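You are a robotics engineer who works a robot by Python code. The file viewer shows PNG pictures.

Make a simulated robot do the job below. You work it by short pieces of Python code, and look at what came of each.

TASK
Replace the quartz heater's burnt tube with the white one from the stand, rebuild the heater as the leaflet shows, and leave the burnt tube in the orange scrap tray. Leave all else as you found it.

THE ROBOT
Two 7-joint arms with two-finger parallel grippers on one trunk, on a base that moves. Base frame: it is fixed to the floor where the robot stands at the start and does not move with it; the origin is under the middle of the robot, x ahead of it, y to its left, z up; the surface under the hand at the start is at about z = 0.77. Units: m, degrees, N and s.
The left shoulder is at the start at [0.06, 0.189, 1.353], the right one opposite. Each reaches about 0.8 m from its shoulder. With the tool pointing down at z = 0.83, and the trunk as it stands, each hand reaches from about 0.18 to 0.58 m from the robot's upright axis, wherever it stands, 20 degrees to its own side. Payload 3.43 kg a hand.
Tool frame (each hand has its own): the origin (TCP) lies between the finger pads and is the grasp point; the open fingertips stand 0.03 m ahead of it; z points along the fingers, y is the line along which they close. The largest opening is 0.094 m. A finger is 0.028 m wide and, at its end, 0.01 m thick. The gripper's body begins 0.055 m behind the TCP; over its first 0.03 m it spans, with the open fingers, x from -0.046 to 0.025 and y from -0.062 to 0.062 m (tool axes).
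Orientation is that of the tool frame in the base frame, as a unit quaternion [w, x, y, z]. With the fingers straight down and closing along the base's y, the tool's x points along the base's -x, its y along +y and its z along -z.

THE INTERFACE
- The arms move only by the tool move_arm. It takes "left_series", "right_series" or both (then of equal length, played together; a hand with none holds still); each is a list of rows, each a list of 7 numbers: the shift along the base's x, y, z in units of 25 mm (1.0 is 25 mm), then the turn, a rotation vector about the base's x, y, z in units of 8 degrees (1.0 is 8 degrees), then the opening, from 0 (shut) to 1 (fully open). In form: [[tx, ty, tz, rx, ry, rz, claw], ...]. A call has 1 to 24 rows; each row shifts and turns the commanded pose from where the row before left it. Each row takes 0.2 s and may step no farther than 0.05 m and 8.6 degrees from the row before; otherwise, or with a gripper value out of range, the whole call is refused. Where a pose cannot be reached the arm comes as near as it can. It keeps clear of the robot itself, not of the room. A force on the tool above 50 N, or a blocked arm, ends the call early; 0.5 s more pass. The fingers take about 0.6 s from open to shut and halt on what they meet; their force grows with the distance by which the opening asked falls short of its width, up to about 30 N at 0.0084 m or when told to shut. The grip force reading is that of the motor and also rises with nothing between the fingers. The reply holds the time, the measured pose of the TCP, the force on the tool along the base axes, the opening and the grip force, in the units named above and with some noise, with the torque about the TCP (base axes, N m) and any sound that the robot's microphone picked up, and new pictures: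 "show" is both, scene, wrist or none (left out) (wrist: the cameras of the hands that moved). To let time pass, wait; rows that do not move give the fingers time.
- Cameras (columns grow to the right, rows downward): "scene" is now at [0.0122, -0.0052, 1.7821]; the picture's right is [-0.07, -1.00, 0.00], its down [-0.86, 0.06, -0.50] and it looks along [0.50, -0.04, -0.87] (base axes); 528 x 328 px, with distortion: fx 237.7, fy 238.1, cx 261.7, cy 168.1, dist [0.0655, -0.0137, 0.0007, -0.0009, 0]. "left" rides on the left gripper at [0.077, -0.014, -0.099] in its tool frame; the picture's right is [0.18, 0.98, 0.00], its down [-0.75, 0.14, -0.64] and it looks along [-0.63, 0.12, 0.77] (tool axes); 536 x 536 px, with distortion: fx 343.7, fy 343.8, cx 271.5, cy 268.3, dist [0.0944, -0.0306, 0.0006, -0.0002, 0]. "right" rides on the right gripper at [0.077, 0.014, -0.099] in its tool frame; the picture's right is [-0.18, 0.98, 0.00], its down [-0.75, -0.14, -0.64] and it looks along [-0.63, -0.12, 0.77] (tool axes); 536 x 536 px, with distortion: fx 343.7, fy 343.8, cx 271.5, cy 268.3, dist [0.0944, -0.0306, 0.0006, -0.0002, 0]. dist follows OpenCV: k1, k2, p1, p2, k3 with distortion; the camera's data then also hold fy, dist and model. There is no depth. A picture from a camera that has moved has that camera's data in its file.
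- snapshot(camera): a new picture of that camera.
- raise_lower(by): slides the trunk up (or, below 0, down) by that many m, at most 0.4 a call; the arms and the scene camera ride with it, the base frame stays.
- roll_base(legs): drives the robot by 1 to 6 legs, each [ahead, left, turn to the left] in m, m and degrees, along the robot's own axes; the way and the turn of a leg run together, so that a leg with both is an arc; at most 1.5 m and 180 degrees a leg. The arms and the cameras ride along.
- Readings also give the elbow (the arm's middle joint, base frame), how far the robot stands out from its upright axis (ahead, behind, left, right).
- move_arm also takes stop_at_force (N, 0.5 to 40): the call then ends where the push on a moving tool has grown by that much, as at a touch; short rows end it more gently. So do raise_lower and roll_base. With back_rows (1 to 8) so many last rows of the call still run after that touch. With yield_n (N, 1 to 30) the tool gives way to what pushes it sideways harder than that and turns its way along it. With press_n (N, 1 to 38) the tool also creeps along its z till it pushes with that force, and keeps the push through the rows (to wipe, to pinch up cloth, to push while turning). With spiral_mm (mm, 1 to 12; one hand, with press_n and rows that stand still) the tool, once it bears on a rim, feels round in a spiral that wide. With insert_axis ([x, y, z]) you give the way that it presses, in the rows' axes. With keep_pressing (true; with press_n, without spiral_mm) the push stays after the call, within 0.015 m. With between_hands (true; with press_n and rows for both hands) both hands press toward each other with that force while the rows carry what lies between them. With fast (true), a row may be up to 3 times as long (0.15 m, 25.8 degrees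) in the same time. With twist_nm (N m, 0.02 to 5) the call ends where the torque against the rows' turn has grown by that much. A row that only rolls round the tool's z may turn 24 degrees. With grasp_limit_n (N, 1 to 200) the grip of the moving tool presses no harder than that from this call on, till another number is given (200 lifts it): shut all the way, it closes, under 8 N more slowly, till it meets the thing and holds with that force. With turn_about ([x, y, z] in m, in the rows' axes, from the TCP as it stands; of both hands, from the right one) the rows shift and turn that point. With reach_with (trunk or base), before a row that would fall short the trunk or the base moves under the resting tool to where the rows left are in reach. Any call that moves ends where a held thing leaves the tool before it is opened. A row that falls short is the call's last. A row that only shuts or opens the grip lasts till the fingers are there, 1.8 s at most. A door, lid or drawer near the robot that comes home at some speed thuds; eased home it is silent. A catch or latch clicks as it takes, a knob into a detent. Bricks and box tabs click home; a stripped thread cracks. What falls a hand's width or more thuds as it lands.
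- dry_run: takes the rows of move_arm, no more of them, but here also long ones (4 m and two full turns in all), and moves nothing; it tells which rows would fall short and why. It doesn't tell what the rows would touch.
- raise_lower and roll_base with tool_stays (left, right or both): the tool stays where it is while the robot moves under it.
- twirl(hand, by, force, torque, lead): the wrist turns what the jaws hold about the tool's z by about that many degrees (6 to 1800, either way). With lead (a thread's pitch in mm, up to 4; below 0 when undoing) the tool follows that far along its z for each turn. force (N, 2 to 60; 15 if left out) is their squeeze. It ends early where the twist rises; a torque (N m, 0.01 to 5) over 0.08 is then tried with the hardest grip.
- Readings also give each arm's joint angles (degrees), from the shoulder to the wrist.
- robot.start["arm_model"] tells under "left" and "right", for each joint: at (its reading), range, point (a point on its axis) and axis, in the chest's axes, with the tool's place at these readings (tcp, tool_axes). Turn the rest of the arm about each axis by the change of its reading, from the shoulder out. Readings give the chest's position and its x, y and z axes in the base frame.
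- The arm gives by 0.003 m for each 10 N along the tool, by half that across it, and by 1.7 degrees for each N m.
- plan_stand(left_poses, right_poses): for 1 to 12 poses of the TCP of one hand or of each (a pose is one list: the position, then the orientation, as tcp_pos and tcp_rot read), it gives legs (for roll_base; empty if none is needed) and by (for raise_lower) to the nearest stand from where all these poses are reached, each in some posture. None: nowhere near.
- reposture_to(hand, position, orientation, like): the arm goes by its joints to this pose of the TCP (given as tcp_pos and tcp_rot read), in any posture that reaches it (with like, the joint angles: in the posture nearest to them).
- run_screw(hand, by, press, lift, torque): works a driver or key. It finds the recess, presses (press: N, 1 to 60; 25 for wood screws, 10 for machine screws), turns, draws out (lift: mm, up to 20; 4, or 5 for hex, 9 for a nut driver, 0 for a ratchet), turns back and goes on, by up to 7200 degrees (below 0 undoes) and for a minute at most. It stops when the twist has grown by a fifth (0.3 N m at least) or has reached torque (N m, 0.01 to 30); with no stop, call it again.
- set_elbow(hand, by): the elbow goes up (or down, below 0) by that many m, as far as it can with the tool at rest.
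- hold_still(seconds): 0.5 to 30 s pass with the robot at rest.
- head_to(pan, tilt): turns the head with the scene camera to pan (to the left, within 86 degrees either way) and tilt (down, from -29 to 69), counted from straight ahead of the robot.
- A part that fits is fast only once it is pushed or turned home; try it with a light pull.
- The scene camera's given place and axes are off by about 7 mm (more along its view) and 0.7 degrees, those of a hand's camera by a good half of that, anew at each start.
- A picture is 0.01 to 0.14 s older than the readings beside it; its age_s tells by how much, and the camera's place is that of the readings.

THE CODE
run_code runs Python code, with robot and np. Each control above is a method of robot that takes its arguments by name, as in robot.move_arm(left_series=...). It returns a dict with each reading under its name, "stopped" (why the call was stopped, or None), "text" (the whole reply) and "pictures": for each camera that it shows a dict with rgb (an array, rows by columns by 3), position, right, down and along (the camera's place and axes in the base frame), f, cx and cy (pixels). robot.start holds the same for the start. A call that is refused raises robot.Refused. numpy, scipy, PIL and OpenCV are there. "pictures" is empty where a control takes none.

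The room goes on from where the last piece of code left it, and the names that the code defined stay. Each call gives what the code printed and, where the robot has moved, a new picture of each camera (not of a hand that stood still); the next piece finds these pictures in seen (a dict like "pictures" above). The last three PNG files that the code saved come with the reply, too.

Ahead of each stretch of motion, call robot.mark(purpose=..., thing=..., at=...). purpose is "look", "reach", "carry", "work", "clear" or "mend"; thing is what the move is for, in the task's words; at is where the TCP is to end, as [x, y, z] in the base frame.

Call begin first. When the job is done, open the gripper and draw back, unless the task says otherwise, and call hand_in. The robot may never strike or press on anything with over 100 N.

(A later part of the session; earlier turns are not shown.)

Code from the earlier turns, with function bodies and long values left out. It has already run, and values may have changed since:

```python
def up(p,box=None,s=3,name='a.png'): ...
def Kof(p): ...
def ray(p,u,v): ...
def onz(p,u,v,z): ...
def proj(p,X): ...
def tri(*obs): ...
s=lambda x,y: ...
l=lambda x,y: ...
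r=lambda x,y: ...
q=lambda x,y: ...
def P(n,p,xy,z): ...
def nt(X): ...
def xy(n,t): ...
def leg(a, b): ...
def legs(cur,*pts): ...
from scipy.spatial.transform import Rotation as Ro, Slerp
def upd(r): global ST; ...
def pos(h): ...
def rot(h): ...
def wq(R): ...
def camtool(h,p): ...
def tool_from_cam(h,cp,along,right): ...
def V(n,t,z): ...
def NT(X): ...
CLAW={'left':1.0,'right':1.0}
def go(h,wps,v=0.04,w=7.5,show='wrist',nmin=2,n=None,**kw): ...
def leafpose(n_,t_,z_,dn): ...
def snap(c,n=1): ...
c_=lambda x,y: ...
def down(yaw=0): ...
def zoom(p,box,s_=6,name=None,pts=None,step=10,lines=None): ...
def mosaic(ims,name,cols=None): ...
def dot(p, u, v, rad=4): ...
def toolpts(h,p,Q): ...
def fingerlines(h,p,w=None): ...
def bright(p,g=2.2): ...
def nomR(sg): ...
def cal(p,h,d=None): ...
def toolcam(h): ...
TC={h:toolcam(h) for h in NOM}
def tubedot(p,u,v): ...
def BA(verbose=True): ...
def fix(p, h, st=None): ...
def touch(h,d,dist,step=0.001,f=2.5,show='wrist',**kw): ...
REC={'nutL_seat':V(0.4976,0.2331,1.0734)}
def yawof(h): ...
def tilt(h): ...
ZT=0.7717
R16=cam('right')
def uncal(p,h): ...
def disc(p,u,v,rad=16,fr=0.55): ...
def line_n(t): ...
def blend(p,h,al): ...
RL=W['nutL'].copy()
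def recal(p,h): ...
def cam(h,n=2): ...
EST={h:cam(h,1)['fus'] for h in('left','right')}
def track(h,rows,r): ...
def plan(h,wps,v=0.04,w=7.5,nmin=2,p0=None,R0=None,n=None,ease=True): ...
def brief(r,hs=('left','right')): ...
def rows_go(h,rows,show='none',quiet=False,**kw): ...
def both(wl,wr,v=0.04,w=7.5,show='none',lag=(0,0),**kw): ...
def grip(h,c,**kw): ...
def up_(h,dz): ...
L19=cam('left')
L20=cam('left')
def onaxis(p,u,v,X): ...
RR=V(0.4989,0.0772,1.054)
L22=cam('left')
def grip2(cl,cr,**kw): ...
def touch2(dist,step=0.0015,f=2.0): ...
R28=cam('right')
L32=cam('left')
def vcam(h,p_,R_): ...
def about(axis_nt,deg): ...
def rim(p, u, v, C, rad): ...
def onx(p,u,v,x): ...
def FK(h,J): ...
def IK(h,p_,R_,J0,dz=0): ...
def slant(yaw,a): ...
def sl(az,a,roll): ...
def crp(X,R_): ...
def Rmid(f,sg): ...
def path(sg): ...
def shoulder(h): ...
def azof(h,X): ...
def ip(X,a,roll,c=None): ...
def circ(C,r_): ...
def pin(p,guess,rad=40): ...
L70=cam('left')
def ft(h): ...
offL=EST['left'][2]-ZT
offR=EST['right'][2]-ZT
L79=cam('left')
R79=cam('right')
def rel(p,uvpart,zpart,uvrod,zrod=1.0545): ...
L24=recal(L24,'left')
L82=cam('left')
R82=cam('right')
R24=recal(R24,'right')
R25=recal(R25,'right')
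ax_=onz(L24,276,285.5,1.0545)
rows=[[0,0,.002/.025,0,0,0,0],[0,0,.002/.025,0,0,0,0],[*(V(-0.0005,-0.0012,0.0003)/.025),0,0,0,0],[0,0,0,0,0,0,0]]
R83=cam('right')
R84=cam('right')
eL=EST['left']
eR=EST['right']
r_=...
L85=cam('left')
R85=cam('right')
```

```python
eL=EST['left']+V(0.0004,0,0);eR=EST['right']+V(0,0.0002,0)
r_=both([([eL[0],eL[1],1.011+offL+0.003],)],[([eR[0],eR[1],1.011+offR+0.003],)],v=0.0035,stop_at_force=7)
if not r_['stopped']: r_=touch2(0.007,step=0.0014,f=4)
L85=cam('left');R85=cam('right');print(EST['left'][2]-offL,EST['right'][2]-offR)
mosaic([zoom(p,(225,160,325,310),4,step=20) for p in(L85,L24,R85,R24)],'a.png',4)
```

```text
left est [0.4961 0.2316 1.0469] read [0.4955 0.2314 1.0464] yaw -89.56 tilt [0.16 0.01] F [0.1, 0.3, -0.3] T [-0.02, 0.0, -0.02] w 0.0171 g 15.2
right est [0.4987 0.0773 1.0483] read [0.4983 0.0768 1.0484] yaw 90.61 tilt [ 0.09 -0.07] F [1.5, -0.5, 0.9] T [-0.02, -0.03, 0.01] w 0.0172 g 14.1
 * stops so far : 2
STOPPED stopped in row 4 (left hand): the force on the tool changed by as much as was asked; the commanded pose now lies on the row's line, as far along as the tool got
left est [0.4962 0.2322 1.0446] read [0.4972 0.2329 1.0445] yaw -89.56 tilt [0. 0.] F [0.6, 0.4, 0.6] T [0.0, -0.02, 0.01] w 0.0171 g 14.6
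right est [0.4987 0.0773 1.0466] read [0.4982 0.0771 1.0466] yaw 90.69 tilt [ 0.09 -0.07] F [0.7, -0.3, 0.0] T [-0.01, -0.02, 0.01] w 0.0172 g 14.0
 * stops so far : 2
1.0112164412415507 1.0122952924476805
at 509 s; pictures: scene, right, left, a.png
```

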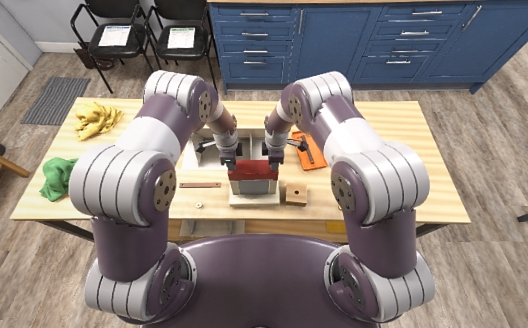

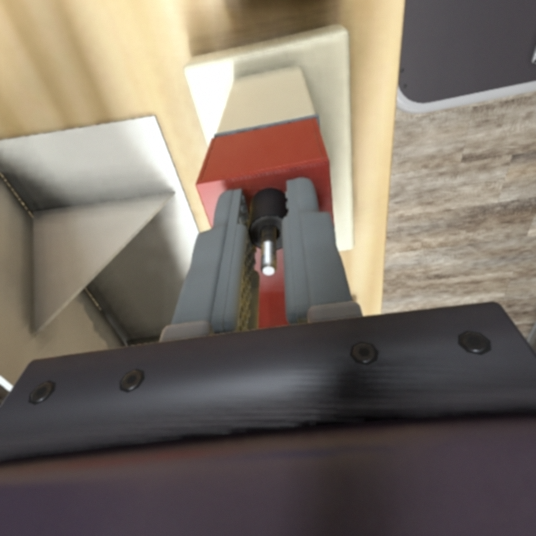

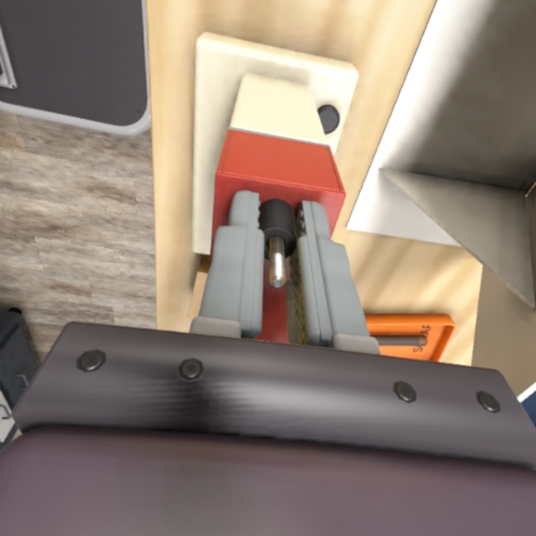

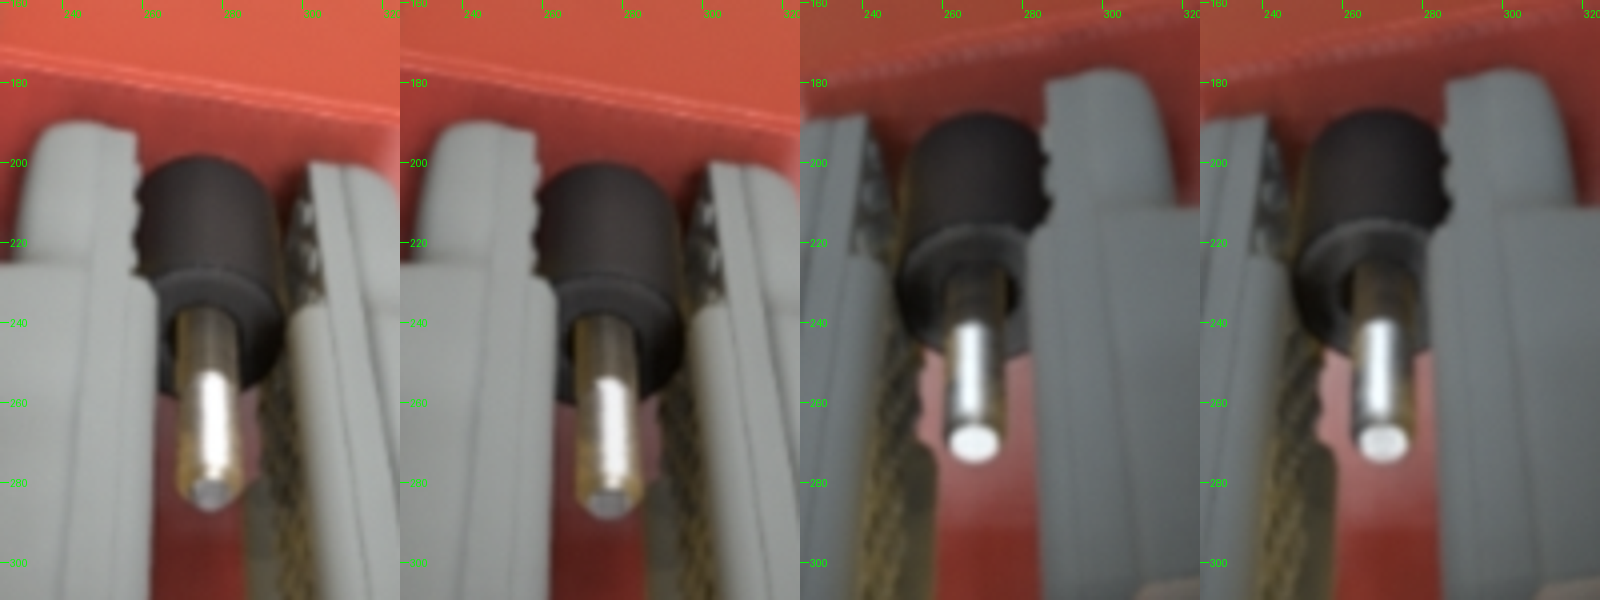

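```python
robot.mark(purpose='clear',thing='spacers',at=[RL[0],RL[1],1.11])
r_=grip2(0.35,0.35)
ht=REC['handle_tab'][0];nr=REC['nutR_tab']
robot.mark(purpose='reach',thing='handle',at=ht.tolist())
r_=both([(up_('left',0.06),),(V(0.505,0.30,1.115),),(V(0.53,0.41,1.03),),([ht[0],ht[1],0.93],),([ht[0],ht[1],0.86],down(-89.3),0.38)],
        [(up_('right',0.06),),(V(0.48,-0.0,1.115),),(V(0.435,-0.2,1.02),None,0.45),([nr[0],nr[1],0.93],),([nr[0],nr[1],0.86],down(90),0.45)],v=0.035)
L86=cam('left');R86=cam('right');L22=recal(L22,'left')
zh=ZT+0.0088;zn=ZT+0.0138
hx=onz(L22,305,95,zh);u=proj(L86,hx)[0];uR=proj(R86,[nr[0],nr[1],zn])[0]
mosaic([zoom(L22,(265,15,365,125),5),zoom(L86,(u[0]-50,max(0,u[1]-55),u[0]+50,u[1]+55),5,pts=[u]),zoom(R86,(uR[0]-40,uR[1]-45,uR[0]+40,uR[1]+35),7,pts=[uR])],'a.png')
```

```text
left est [0.4961 0.2321 1.0444] read [0.4956 0.2319 1.0443] yaw -89.56 tilt [-0.09  0.07] F [-0.16, 0.18, -0.09] T [0.02, -0.05, 0.01] w 0.0333 g 0.1
right est [0.4988 0.0774 1.0467] read [0.4983 0.0773 1.0467] yaw 90.69 tilt [0. 0.] F [-0.06, -0.23, -0.16] T [0.01, 0.01, 0.04] w 0.0331 g 0.0
 * stops so far : 2
left est [0.5346 0.4297 0.8602] read [0.5342 0.4287 0.8605] yaw -89.14 tilt [ 0.1  -0.23] F [0.0, 0.3, -0.7] T [0.03, 0.01, -0.02] w 0.0362 g 0.0
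right est [ 0.4237 -0.2282  0.859 ] read [ 0.4227 -0.2285  0.8579] yaw 90.44 tilt [ 0.09 -0.07] F [1.0, -0.1, -0.5] T [0.01, 0.0, 0.0] w 0.0422 g 0.1
 * stops so far : 2
at 513 s; pictures: scene, right, left, a.png
```

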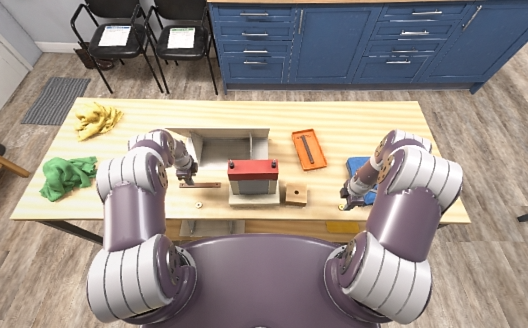

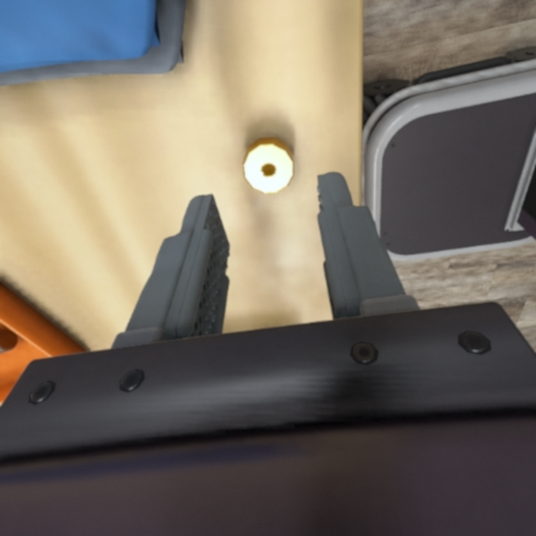

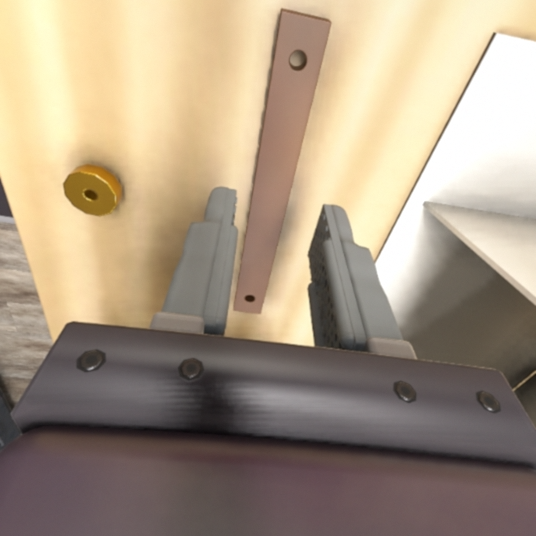

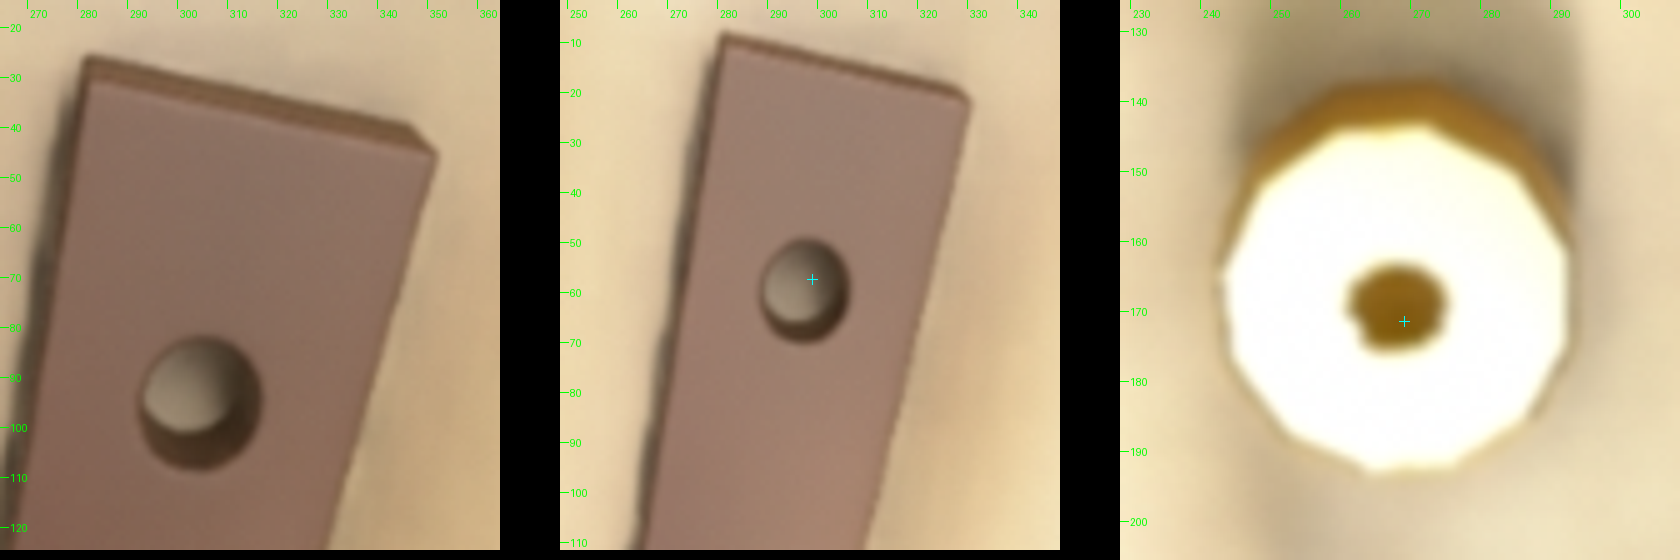

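```python
def intool(h,u,v,z):
    o,d=ray(cal(TC[h],h),u,v);return o+d*(z-o[2])/d[2]
print(intool('left',274.5,237.4,.0187),intool('right',269.8,226.5,.0187))
NRt=onz(R86,268.3,169.2,zn);H1_=onz(L86,297.5,59.7,zh);H2_=onz(L86,249.7,298.5,zh);print(NT(NRt),NT(H1_),NT(H2_),np.degrees(np.arctan2(-NT(H1_-H2_)[0],NT(H1_-H2_)[1])))
r_=both([([ht[0],ht[1],0.83],down(-89.3),0.37),([ht[0],ht[1],0.8042],None,0.35)],[([NRt[0],NRt[1],0.83],down(90),0.44),([NRt[0],NRt[1],0.8040],None,0.42)],v=0.013)
L87=cam('left');R87=cam('right');R16=recal(R16,'right')
mosaic([zoom(L87,(265,15,365,125),5),zoom(R87,(225,175,315,265),6,pts=[(269.8,226.5)])],'a.png')
```

```text
[ 0.0007 -0.0002  0.0187] [0.0009 0.0002 0.0187]
[ 0.4242 -0.2297  0.7855] [0.5339 0.4841 0.7805] [0.536  0.3299 0.7805] 0.7794463027441251
left est [0.5347 0.4306 0.8043] read [0.5346 0.4303 0.8043] yaw -89.56 tilt [-0.01  0.16] F [-0.5, -0.1, -0.7] T [0.0, 0.05, 0.0] w 0.0337 g 0.0
right est [ 0.4245 -0.2302  0.8037] read [ 0.4241 -0.2308  0.8031] yaw 89.87 tilt [ 0.25 -0.06] F [0.7, 0.5, -0.1] T [0.01, 0.01, 0.0] w 0.0398 g 0.0
 * stops so far : 2
at 515 s; pictures: scene, right, left, a.png
```

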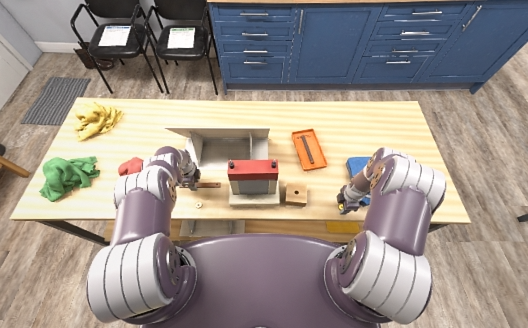

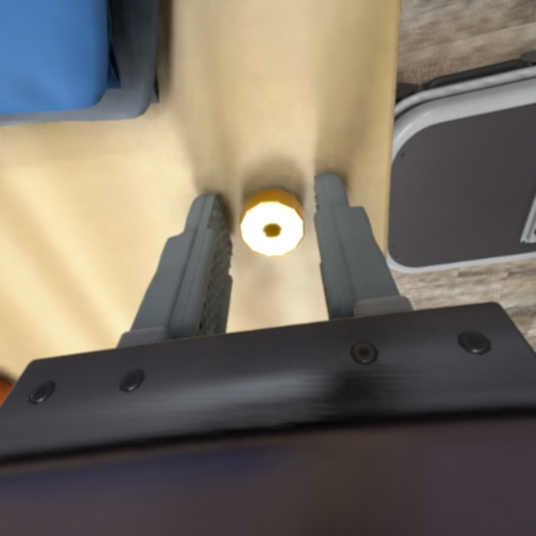

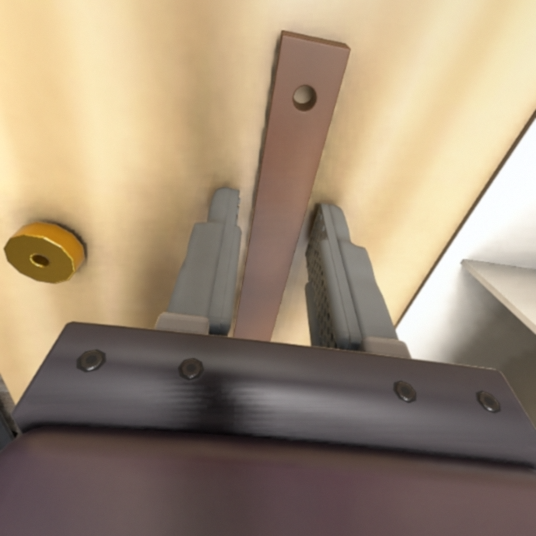

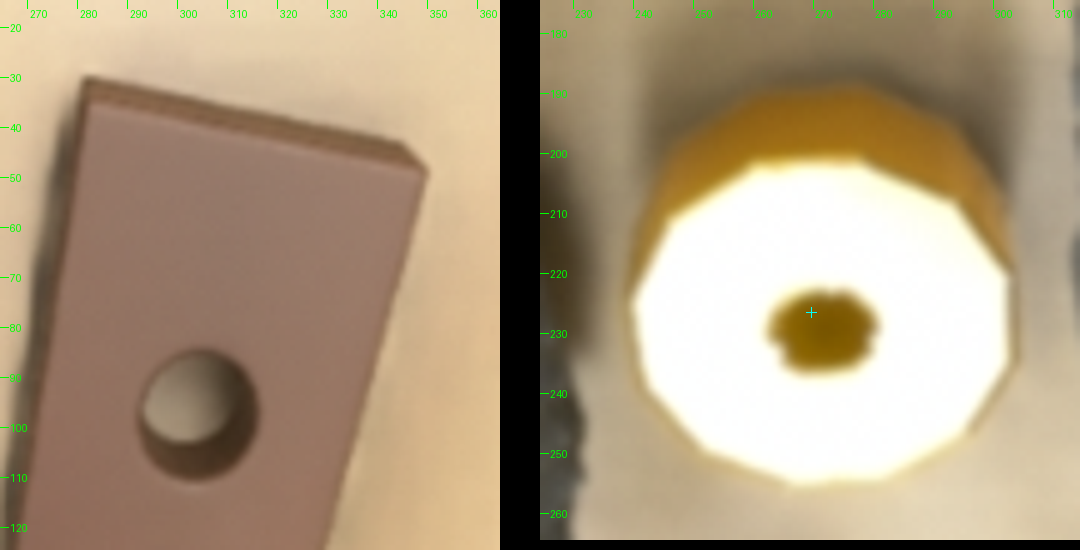

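```python
a=[[0,0,0,0,0,0,0.33],[0,0,0,0,0,0,0]];b_=[[*(V(-0.0003,0.0008,0)/.025),0,0,0,0.38],[0,0,0,0,0,0,0]]
r_=upd(robot.move_arm(left_series=a,right_series=b_,show='none',grasp_limit_n=20));track('left',a,r_);track('right',b_,r_);CLAW['left']=CLAW['right']=0.0;brief(r_)
L88=cam('left');R88=cam('right');offH=EST['left'][2]-ZT;offNR=EST['right'][2]-ZT
hs,hr=REC['handle_seat']
robot.mark(purpose='carry',thing='handle',at=hs.tolist())
r_=both([(up_('left',0.05),),(V(0.53,0.42,1.03),),(V(0.51,0.35,1.115),),(V(0.4972,0.21,1.125),),(V(0.4972,0.179,1.118),down(-89.3))],
        [(up_('right',0.05),),(V(0.44,-0.19,1.02),),(V(0.49,-0.06,1.12),down(90))],v=0.035)
r_=go('left',[(V(0.4972,0.179,1.0955),down(-89.3))],v=0.008)
L89=cam('left');R89=cam('right');L20=recal(L20,'left');L19=recal(L19,'left')
mosaic([zoom(L89,(225,0,385,140),5,step=20),zoom(L20,(225,0,385,140),5,step=20)],'a.png')
zoom(R88,(225,175,315,265),6,'b.png',pts=[(269.8,226.5)])
```

```text
left est [0.5347 0.4305 0.8047] read [0.5348 0.4299 0.8046] yaw -89.72 tilt [-0.19  0.31] F [0.6, -0.1, 1.0] T [0.11, -0.02, 0.03] w 0.021 g 18.0
right est [ 0.4244 -0.2296  0.8034] read [ 0.4242 -0.23    0.8031] yaw 89.80 tilt [-0.16 -0.01] F [-0.1, 0.9, -0.6] T [0.04, -0.03, 0.0] w 0.0264 g 17.8
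 * stops so far : 2
left est [0.4975 0.1793 1.1173] read [0.4983 0.18   1.1167] yaw -89.14 tilt [0. 0.] F [0.2, -0.1, -0.6] T [0.01, 0.0, -0.02] w 0.021 g 17.9
right est [ 0.489  -0.0604  1.1195] read [ 0.4871 -0.0609  1.1189] yaw 89.80 tilt [-0.16 -0.01] F [0.1, 0.1, -0.7] T [0.04, 0.02, 0.02] w 0.0264 g 17.8
 * stops so far : 2
left est [0.4976 0.1799 1.0951] read [0.498  0.181  1.0943] yaw -89.14 tilt [0. 0.] F [0.4, 1.4, -0.2] T [0.01, -0.01, 0.01] w 0.021 g 17.1
 * stops so far : 2
at 522 s; pictures: scene, right, left, a.png, b.png
```

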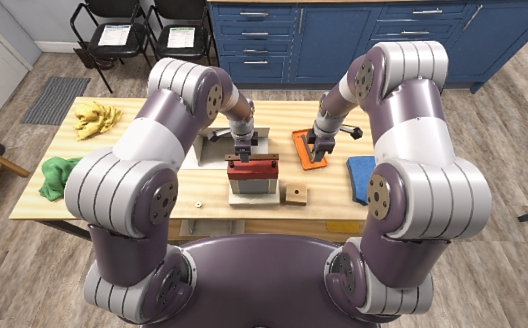

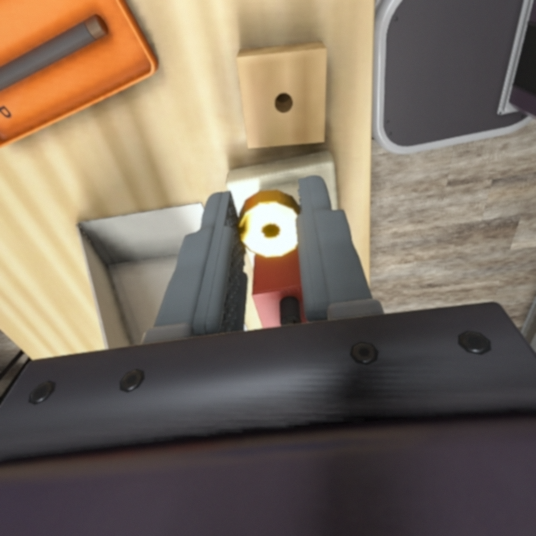

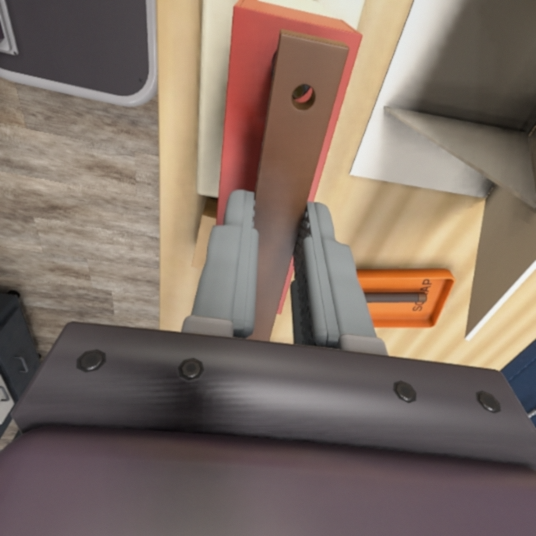

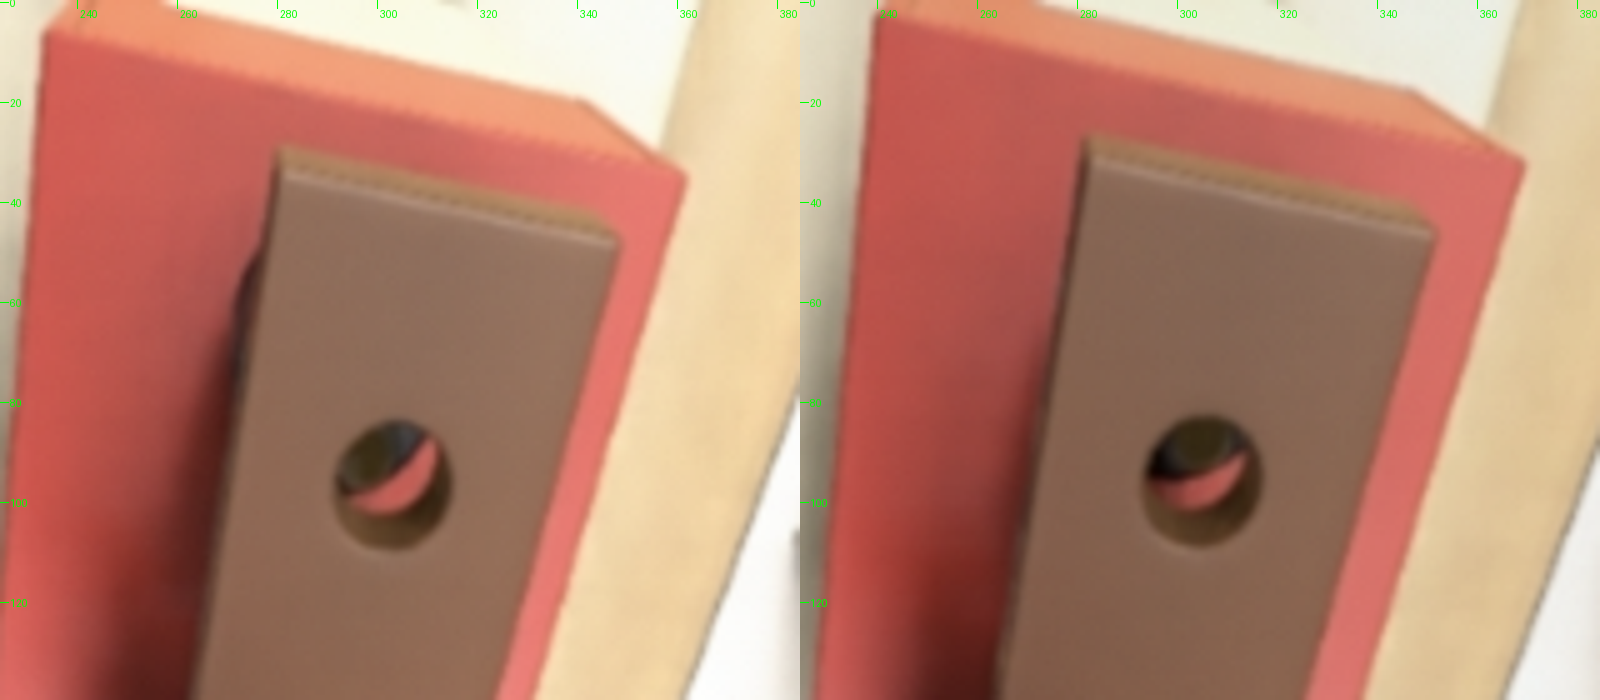

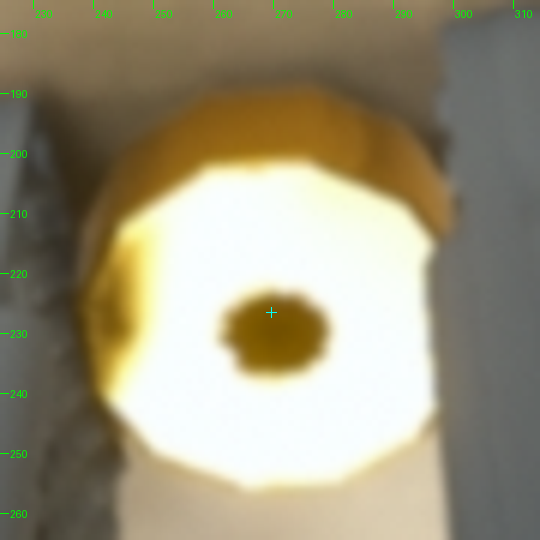

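```python
from scipy.ndimage import map_coordinates, gaussian_filter1d
def edge(p,a,b_,n=25,half=4):
    im=p['rgb'].astype(float);a=np.array(a,float);b_=np.array(b_,float);d=(b_-a)/np.linalg.norm(b_-a);nn=np.array([-d[1],d[0]]);out=[]
    ss=np.arange(-half,half+.01,.1)
    for f in np.linspace(0,1,n):
        c=a+(b_-a)*f;prof=0
        for k in(-1.5,-.5,.5,1.5):
            P_=c+k*d+ss[:,None]*nn; prof=prof+np.stack([map_coordinates(im[...,j],[P_[:,1],P_[:,0]],order=3,prefilter=False) for j in range(3)],1)
        g=np.linalg.norm(np.gradient(prof,axis=0),axis=1);out.append(c+ss[np.argmax(g)]*nn)
    return np.array(out)
def lineyaw(p,pts,z):
    X=np.array([NT(onz(p,*uv,z)) for uv in pts]);k=np.polyfit(X[:,1],X[:,0],1);r0=X[:,0]-np.polyval(k,X[:,1]);m=np.abs(r0)<2*r0.std();k=np.polyfit(X[m,1],X[m,0],1)
    return round(-np.degrees(k[0]),2),np.polyval(k,[0.2326,0.0772]).round(4),round(r0[m].std()*1e3,2)
zoom(L89,(220,0,380,345),3.5,'a.png',step=20)
for nm,p,zt in(('now',L89,L89['fus'][2]-offH+.0088),('before',L20,L20['fus'][2]-.032+.0088)):
    sh=0 if nm=='now' else 2
    e1=edge(p,(347+sh,52),(306+sh/2,205));e2=edge(p,(278+sh,45),(257+sh/2,185))
    print(nm,'handle far edge',lineyaw(p,e1,zt),'near',lineyaw(p,e2,zt))
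    sh=0 if nm=='now' else 6
    c1=edge(p,(232.5+sh,15),(221+sh*.7,195));c2=edge(p,(360+sh*1.2,42),(315+sh*.8,195))
    print(nm,'cover near',lineyaw(p,c1,1.011),'far',lineyaw(p,c2,1.011))
d_=rel(L89,(303,96.3),L89['fus'][2]-offH+.0088,(298.3,90));d0=rel(L20,(305,95.7),L20['fus'][2]-.032+.0088,(304,88))
```

```text
now handle far edge (np.float64(1.09), array([0.5073, 0.5102]), np.float64(0.05)) near (np.float64(1.14), array([0.4861, 0.4892]), np.float64(0.21))
now cover near (np.float64(0.81), array([0.4672, 0.4694]), np.float64(0.07)) far (np.float64(1.03), array([0.5239, 0.5267]), np.float64(0.04))
before handle far edge (np.float64(0.52), array([0.5063, 0.5077]), np.float64(0.03)) near (np.float64(0.23), array([0.4848, 0.4854]), np.float64(0.33))
before cover near (np.float64(0.49), array([0.4682, 0.4695]), np.float64(0.05)) far (np.float64(0.7), array([0.5249, 0.5268]), np.float64(0.04))
part [0.4966 0.2348 1.0705] rod [0.4964 0.2328 1.0545] d [-0.0001 -0.002  -0.    ]
part [0.4956 0.2333 1.0699] rod [0.4967 0.2322 1.0545] d [ 0.0011 -0.0011 -0.    ]
at 522 s; pictures: a.png
```

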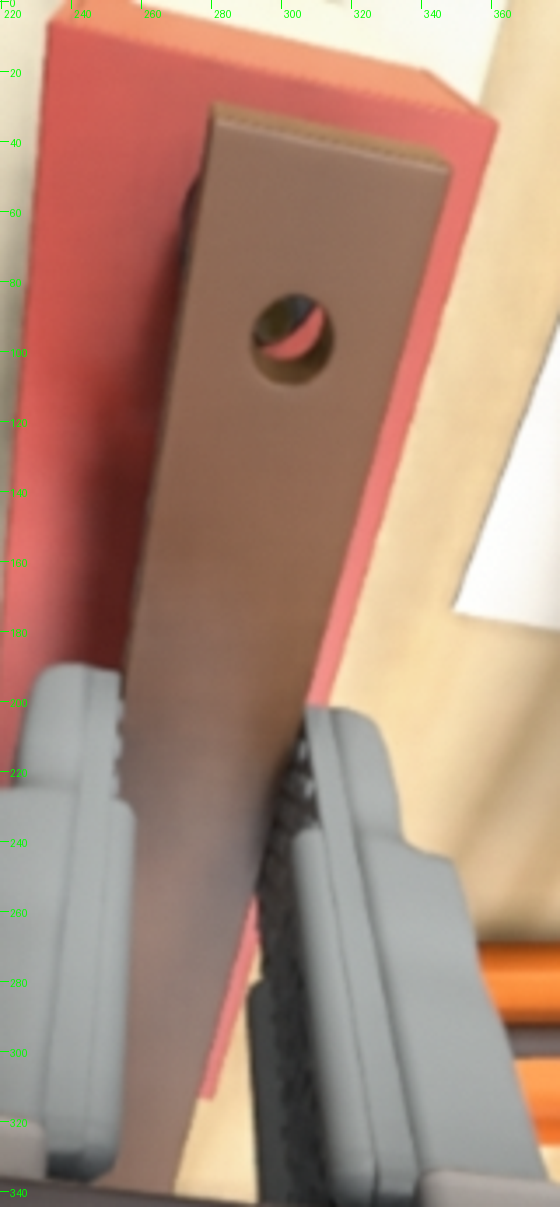

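```python
e0=EST['left']+V(-0.0003,-0.0014,0);R0_=Ro.from_euler('z',-0.3,degrees=True)*rot('left')
r_=go('left',[(e0+[0,0,-0.001],R0_),(e0+[0,0,-0.014],R0_)],v=0.0012,stop_at_force=3)
L90=cam('left')
mosaic([zoom(L90,(265,55,345,135),8,step=10)],'a.png')
up(snap('scene',2),(215,135,295,195),12,'c.png')
```

```text
left est [0.4977 0.1785 1.0817] read [0.4985 0.178  1.0817] yaw -89.56 tilt [0.07 0.09] F [-0.7, 1.4, 0.0] T [0.04, 0.04, 0.03] w 0.021 g 17.4
 * stops so far : 2
at 525 s; pictures: scene, left, a.png, c.png
```

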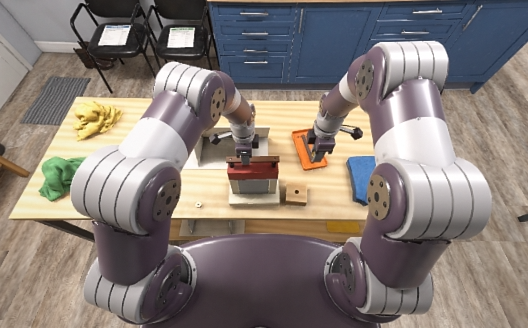

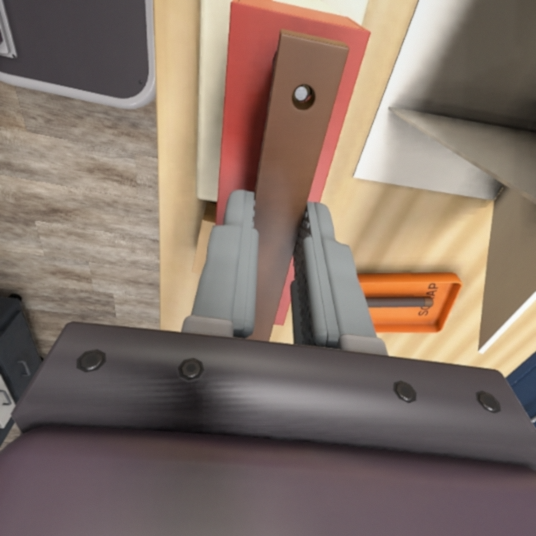

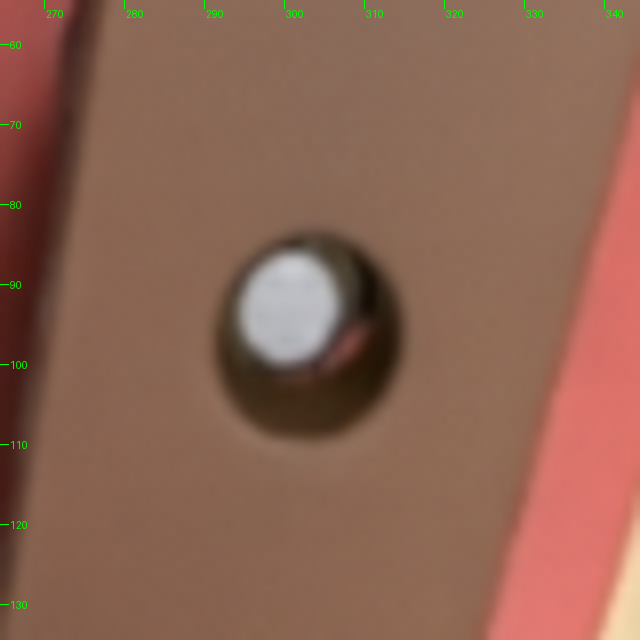

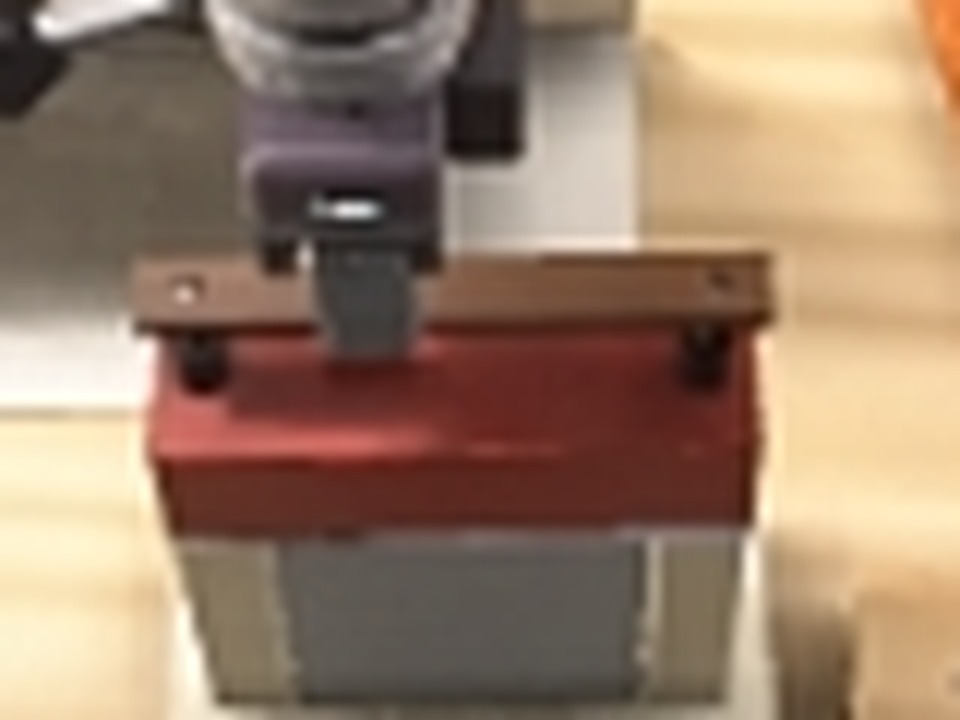

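```python
print(NT(EST['left']), NT(EST['right']), CLAW)
pL=cam('left',2); pS=snap('scene',2)
from PIL import Image
Image.fromarray(pL['rgb'].astype(np.uint8)).resize((1072,1072),Image.LANCZOS).save('l.png')
```

```text
[0.4977 0.1785 1.0817] [ 0.489  -0.0604  1.1195] {'left': 0.0, 'right': 0.0}
at 525 s; pictures: l.png
```

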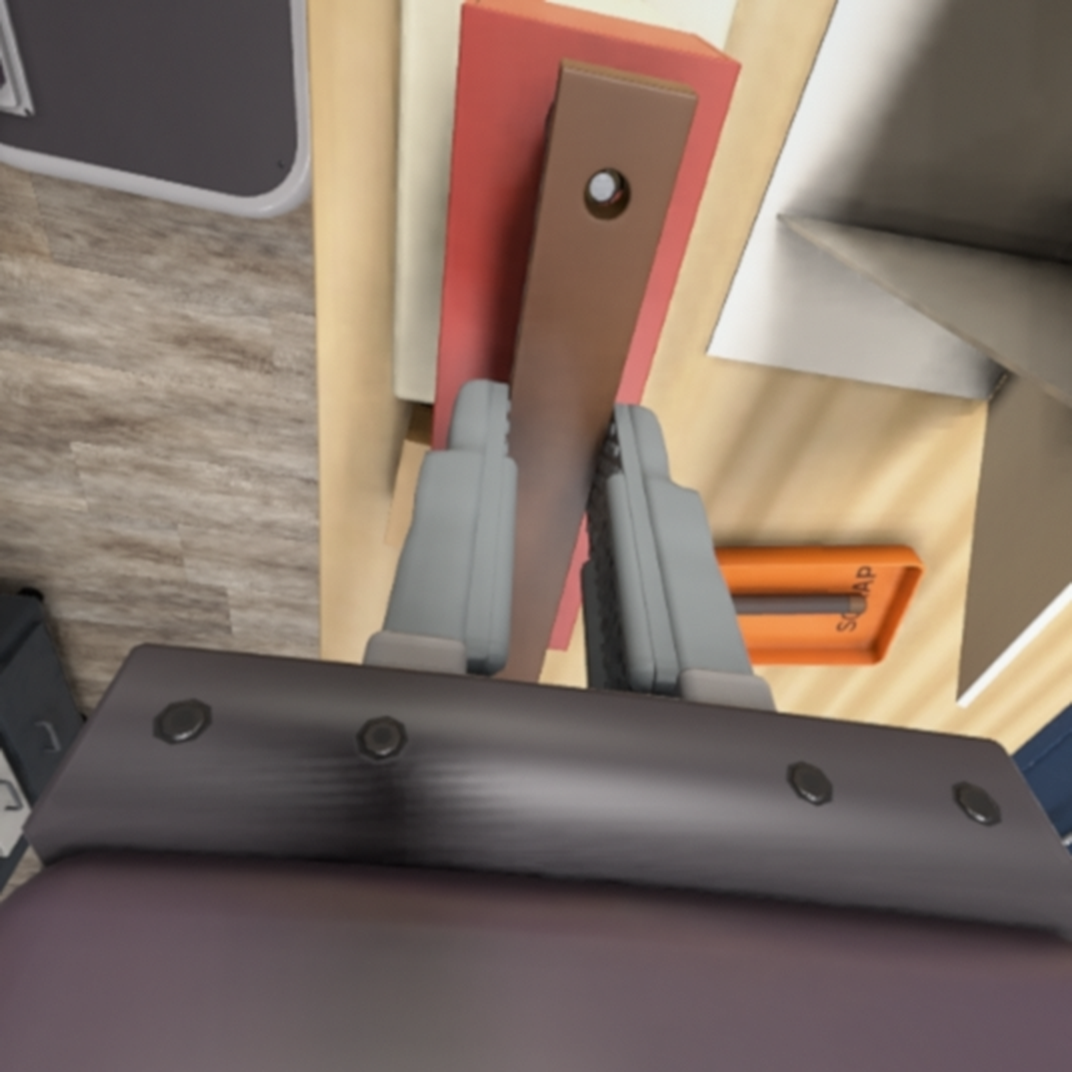

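```python
tgt=V(0.4973,0.1785,1.0648)
robot.mark(purpose='carry',thing='brown handle',at=tgt.tolist())
d=tgt-EST['left']
r=touch('left',d,np.linalg.norm(d),step=0.002,f=4)
pL=cam('left',2); print(NT(pL['fus']))
pS=snap('scene',2); pR=cam('right',2)
Image.fromarray(pL['rgb'].astype(np.uint8)).resize((1072,1072),Image.LANCZOS).save('l.png')
u,v=proj(pS,V(0.498,0.155,1.04))
zoom(pS,(u-70,v-45,u+70,v+45),7,'s.png')
```

```text
STOPPED stopped in row 5 (left hand): the force on the tool changed by as much as was asked; the commanded pose now lies on the row's line, as far along as the tool got
left est [0.498  0.1781 1.0776] read [0.4984 0.178  1.0779] yaw -89.55 tilt [0.15 0.18] F [-0.5, 1.0, -0.6] T [0.07, 0.04, 0.02] w 0.021 g 17.6
 * stops so far : 2
[0.4983 0.1777 1.0776]
Traceback (most recent call last):
  File "code103", line 8, in <module>
    u,v=proj(pS,V(0.498,0.155,1.04))
    ^^^
ValueError: not enough values to unpack (expected 2, got 1)
at 526 s; pictures: scene, left, l.png
```

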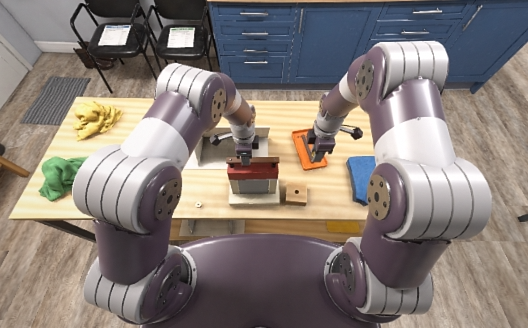

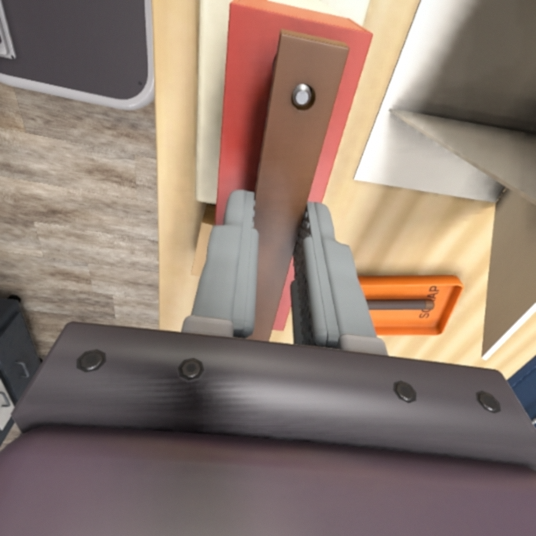

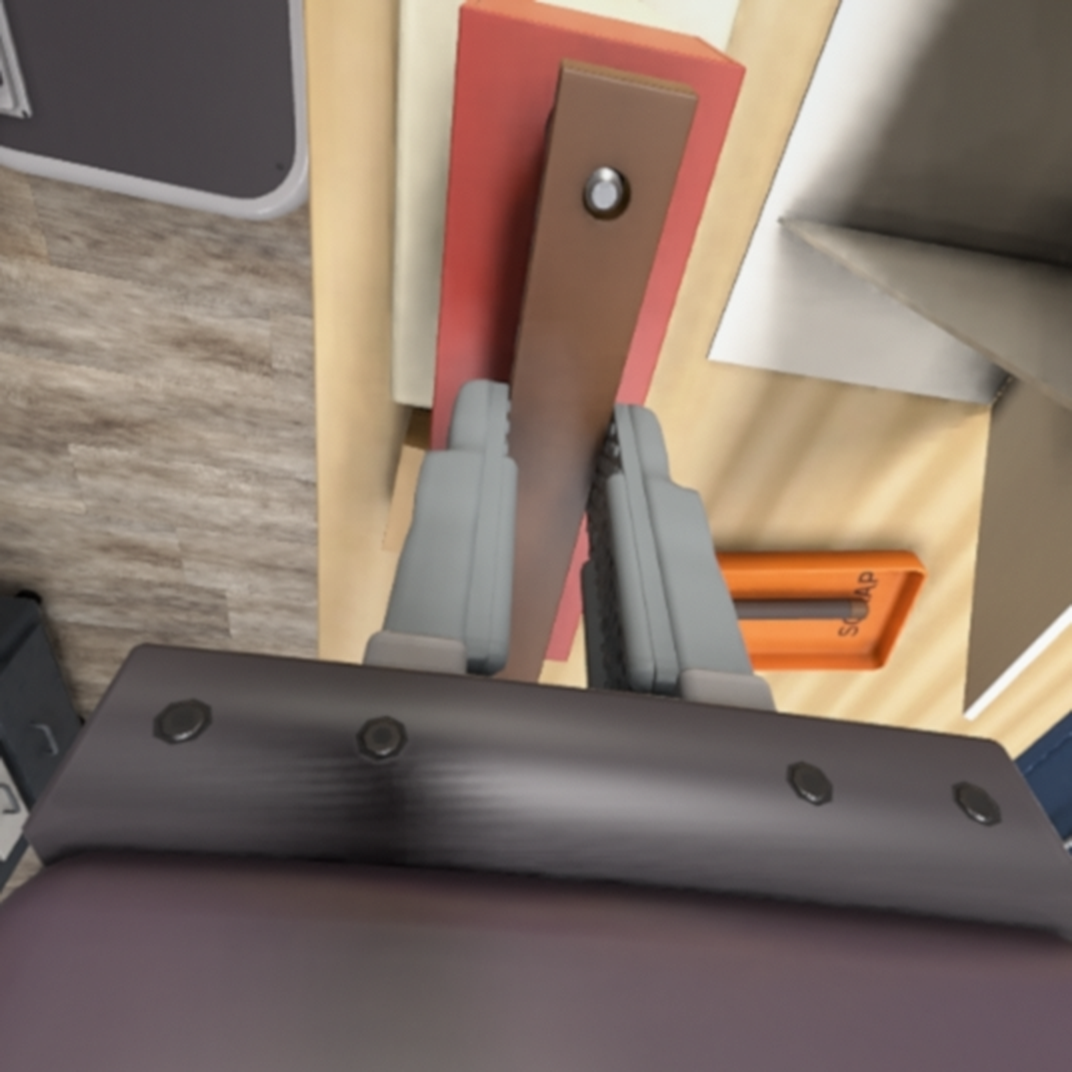

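```python
EST['left']=pL['fus']
r=touch('left',[0,0,-1],0.0135,step=0.002,f=5)
pL=cam('left',2); print(NT(pL['fus']))
pS=snap('scene',2)
Image.fromarray(pL['rgb'].astype(np.uint8)).resize((1072,1072),Image.LANCZOS).save('l.png')
u,v=proj(pS,V(0.498,0.155,1.04))[0]
zoom(pS,(u-50,v-35,u+50,v+35),9,'s.png')
```

```text
STOPPED stopped in row 3 (left hand): the force on the tool changed by as much as was asked; the commanded pose now lies on the row's line, as far along as the tool got
left est [0.4982 0.178  1.0766] read [0.4986 0.178  1.0767] yaw -89.56 tilt [0.07 0.09] F [-0.3, 0.9, -0.2] T [-0.01, 0.0, 0.04] w 0.021 g 17.9
 * stops so far : 2
[0.4981 0.1783 1.0766]
at 527 s; pictures: scene, l.png, s.png
```

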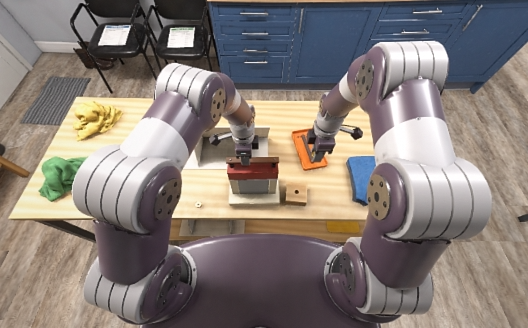

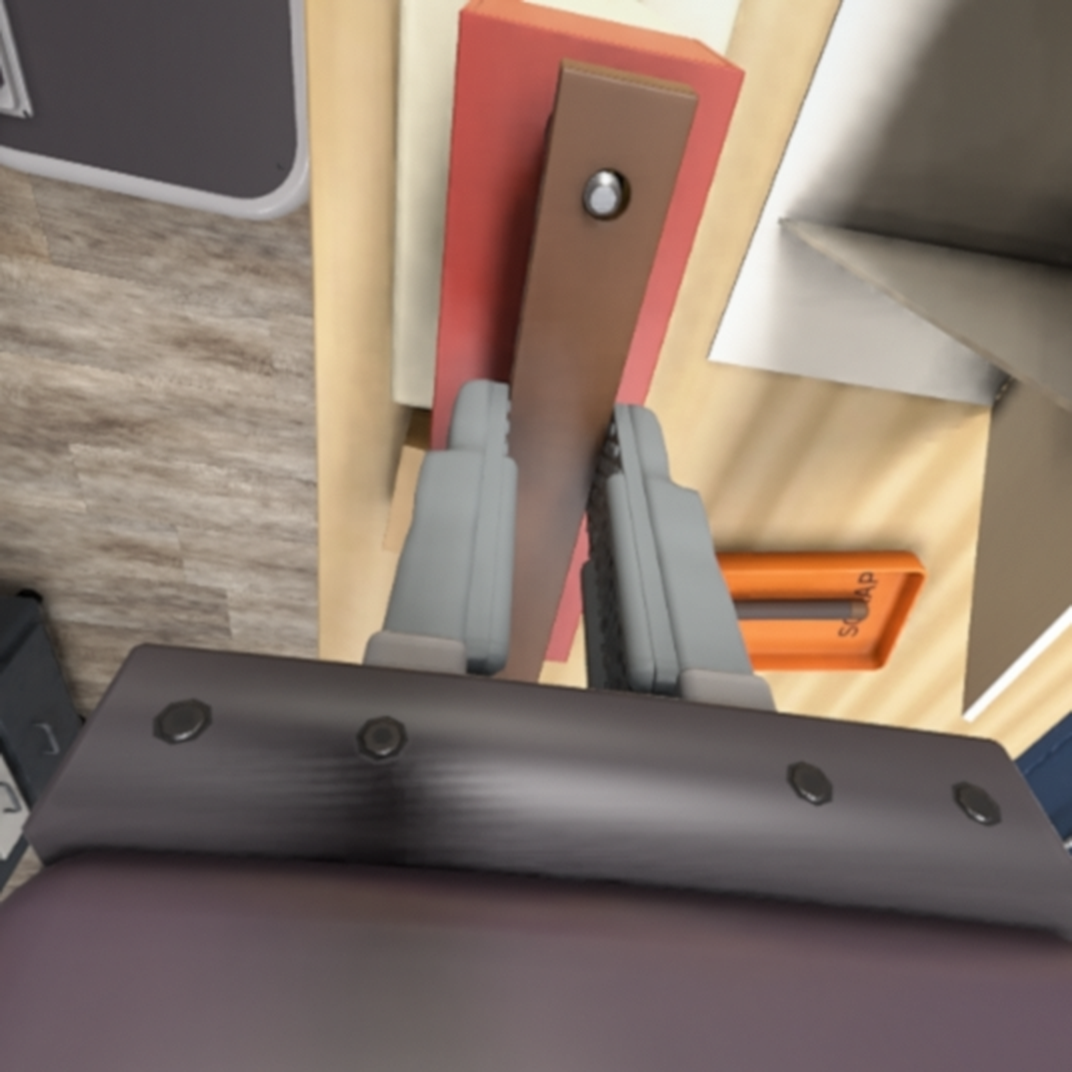

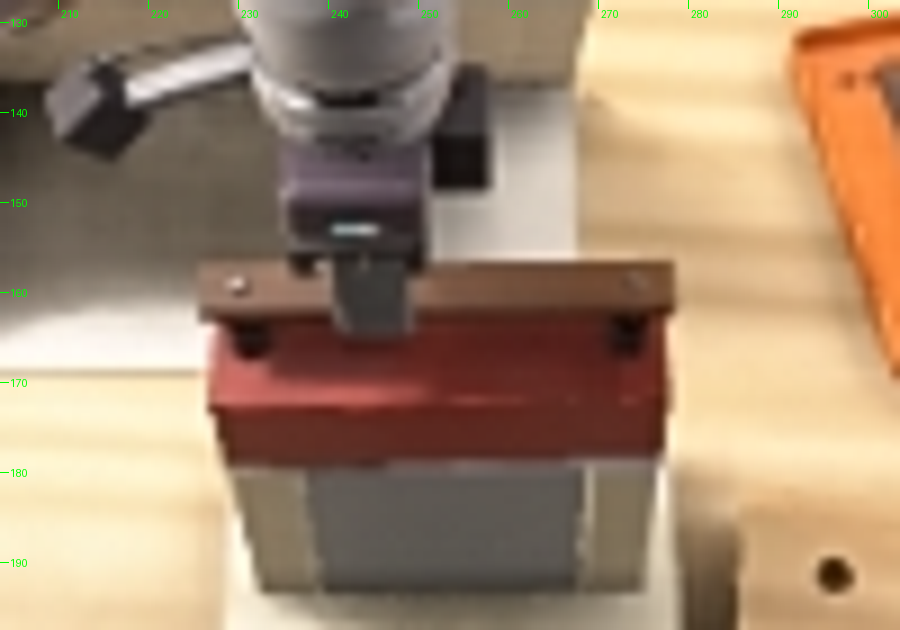

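```python
pR=cam('right',3)
uv=proj(pR,V(0.4989,0.0772,1.052))[0];print(uv)
Image.fromarray(pR['rgb'].astype(np.uint8)).resize((1072,1072),Image.LANCZOS).save('r.png')
pL=cam('left',4)
zoom(pL,(272,66,332,126),14,'l.png',step=5)
pS=snap('scene',8)
zoom(pS,(220,148,284,176),16,'s.png',step=5,pts=[proj(pS,V(0.4989,0.0772,1.052))[0],proj(pS,V(0.4966,0.2326,1.052))[0]])
print(r['text'])
```

```text
[289.8724 344.234 ]
clock: 527.2
left_tcp_pos: [0.5221, 0.0878, 1.0767]
left_tcp_rot: [0.0, 0.764, 0.645, 0.001]
left_ft_force: [-0.3, 0.9, -0.2]
left_wrist_torque: [-0.01, 0.0, 0.04]
left_gripper_width: 0.021
left_grasp_force: 17.9
left_joint angles: [-18.8, 34.3, 42.1, 72.0, -0.2, 31.6, -70.6]
left_elbow: [0.3681, 0.171, 1.4966]
right_tcp_pos: [0.4696, -0.1466, 1.1182]
right_tcp_rot: [-0.001, -0.641, 0.768, 0.001]
right_ft_force: [-0.5, -0.7, 0.0]
right_wrist_torque: [0.03, -0.03, 0.02]
right_gripper_width: 0.0264
right_grasp_force: 17.3
right_joint angles: [-0.2, 24.6, 40.0, 85.2, -0.1, 30.2, -89.6]
right_elbow: [0.3027, -0.116, 1.541]
left joints allow a turn about the tool's z of: [100.0, -240.0]
trunk travel left (down, up): [-0.932, 0.058]
robot x, y, heading: [0.0572, 0.1199, -10.3]
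stands out: [0.515, 0.242, 0.271, 0.292]
chest position: [0.0594, 0.1172, 1.3603]
chest axes: [[0.9844, -0.1757, -0.002], [0.1757, 0.9844, 0.0005], [0.0019, -0.0008, 1.0]]
head pan, tilt: [0.0, 60.1]
stops so far: 2
stopped in row 3 (left hand): the force on the tool changed by as much as was asked; the commanded pose now lies on the row's line, as far along as the tool got
at 527 s; pictures: r.png, l.png, s.png
```

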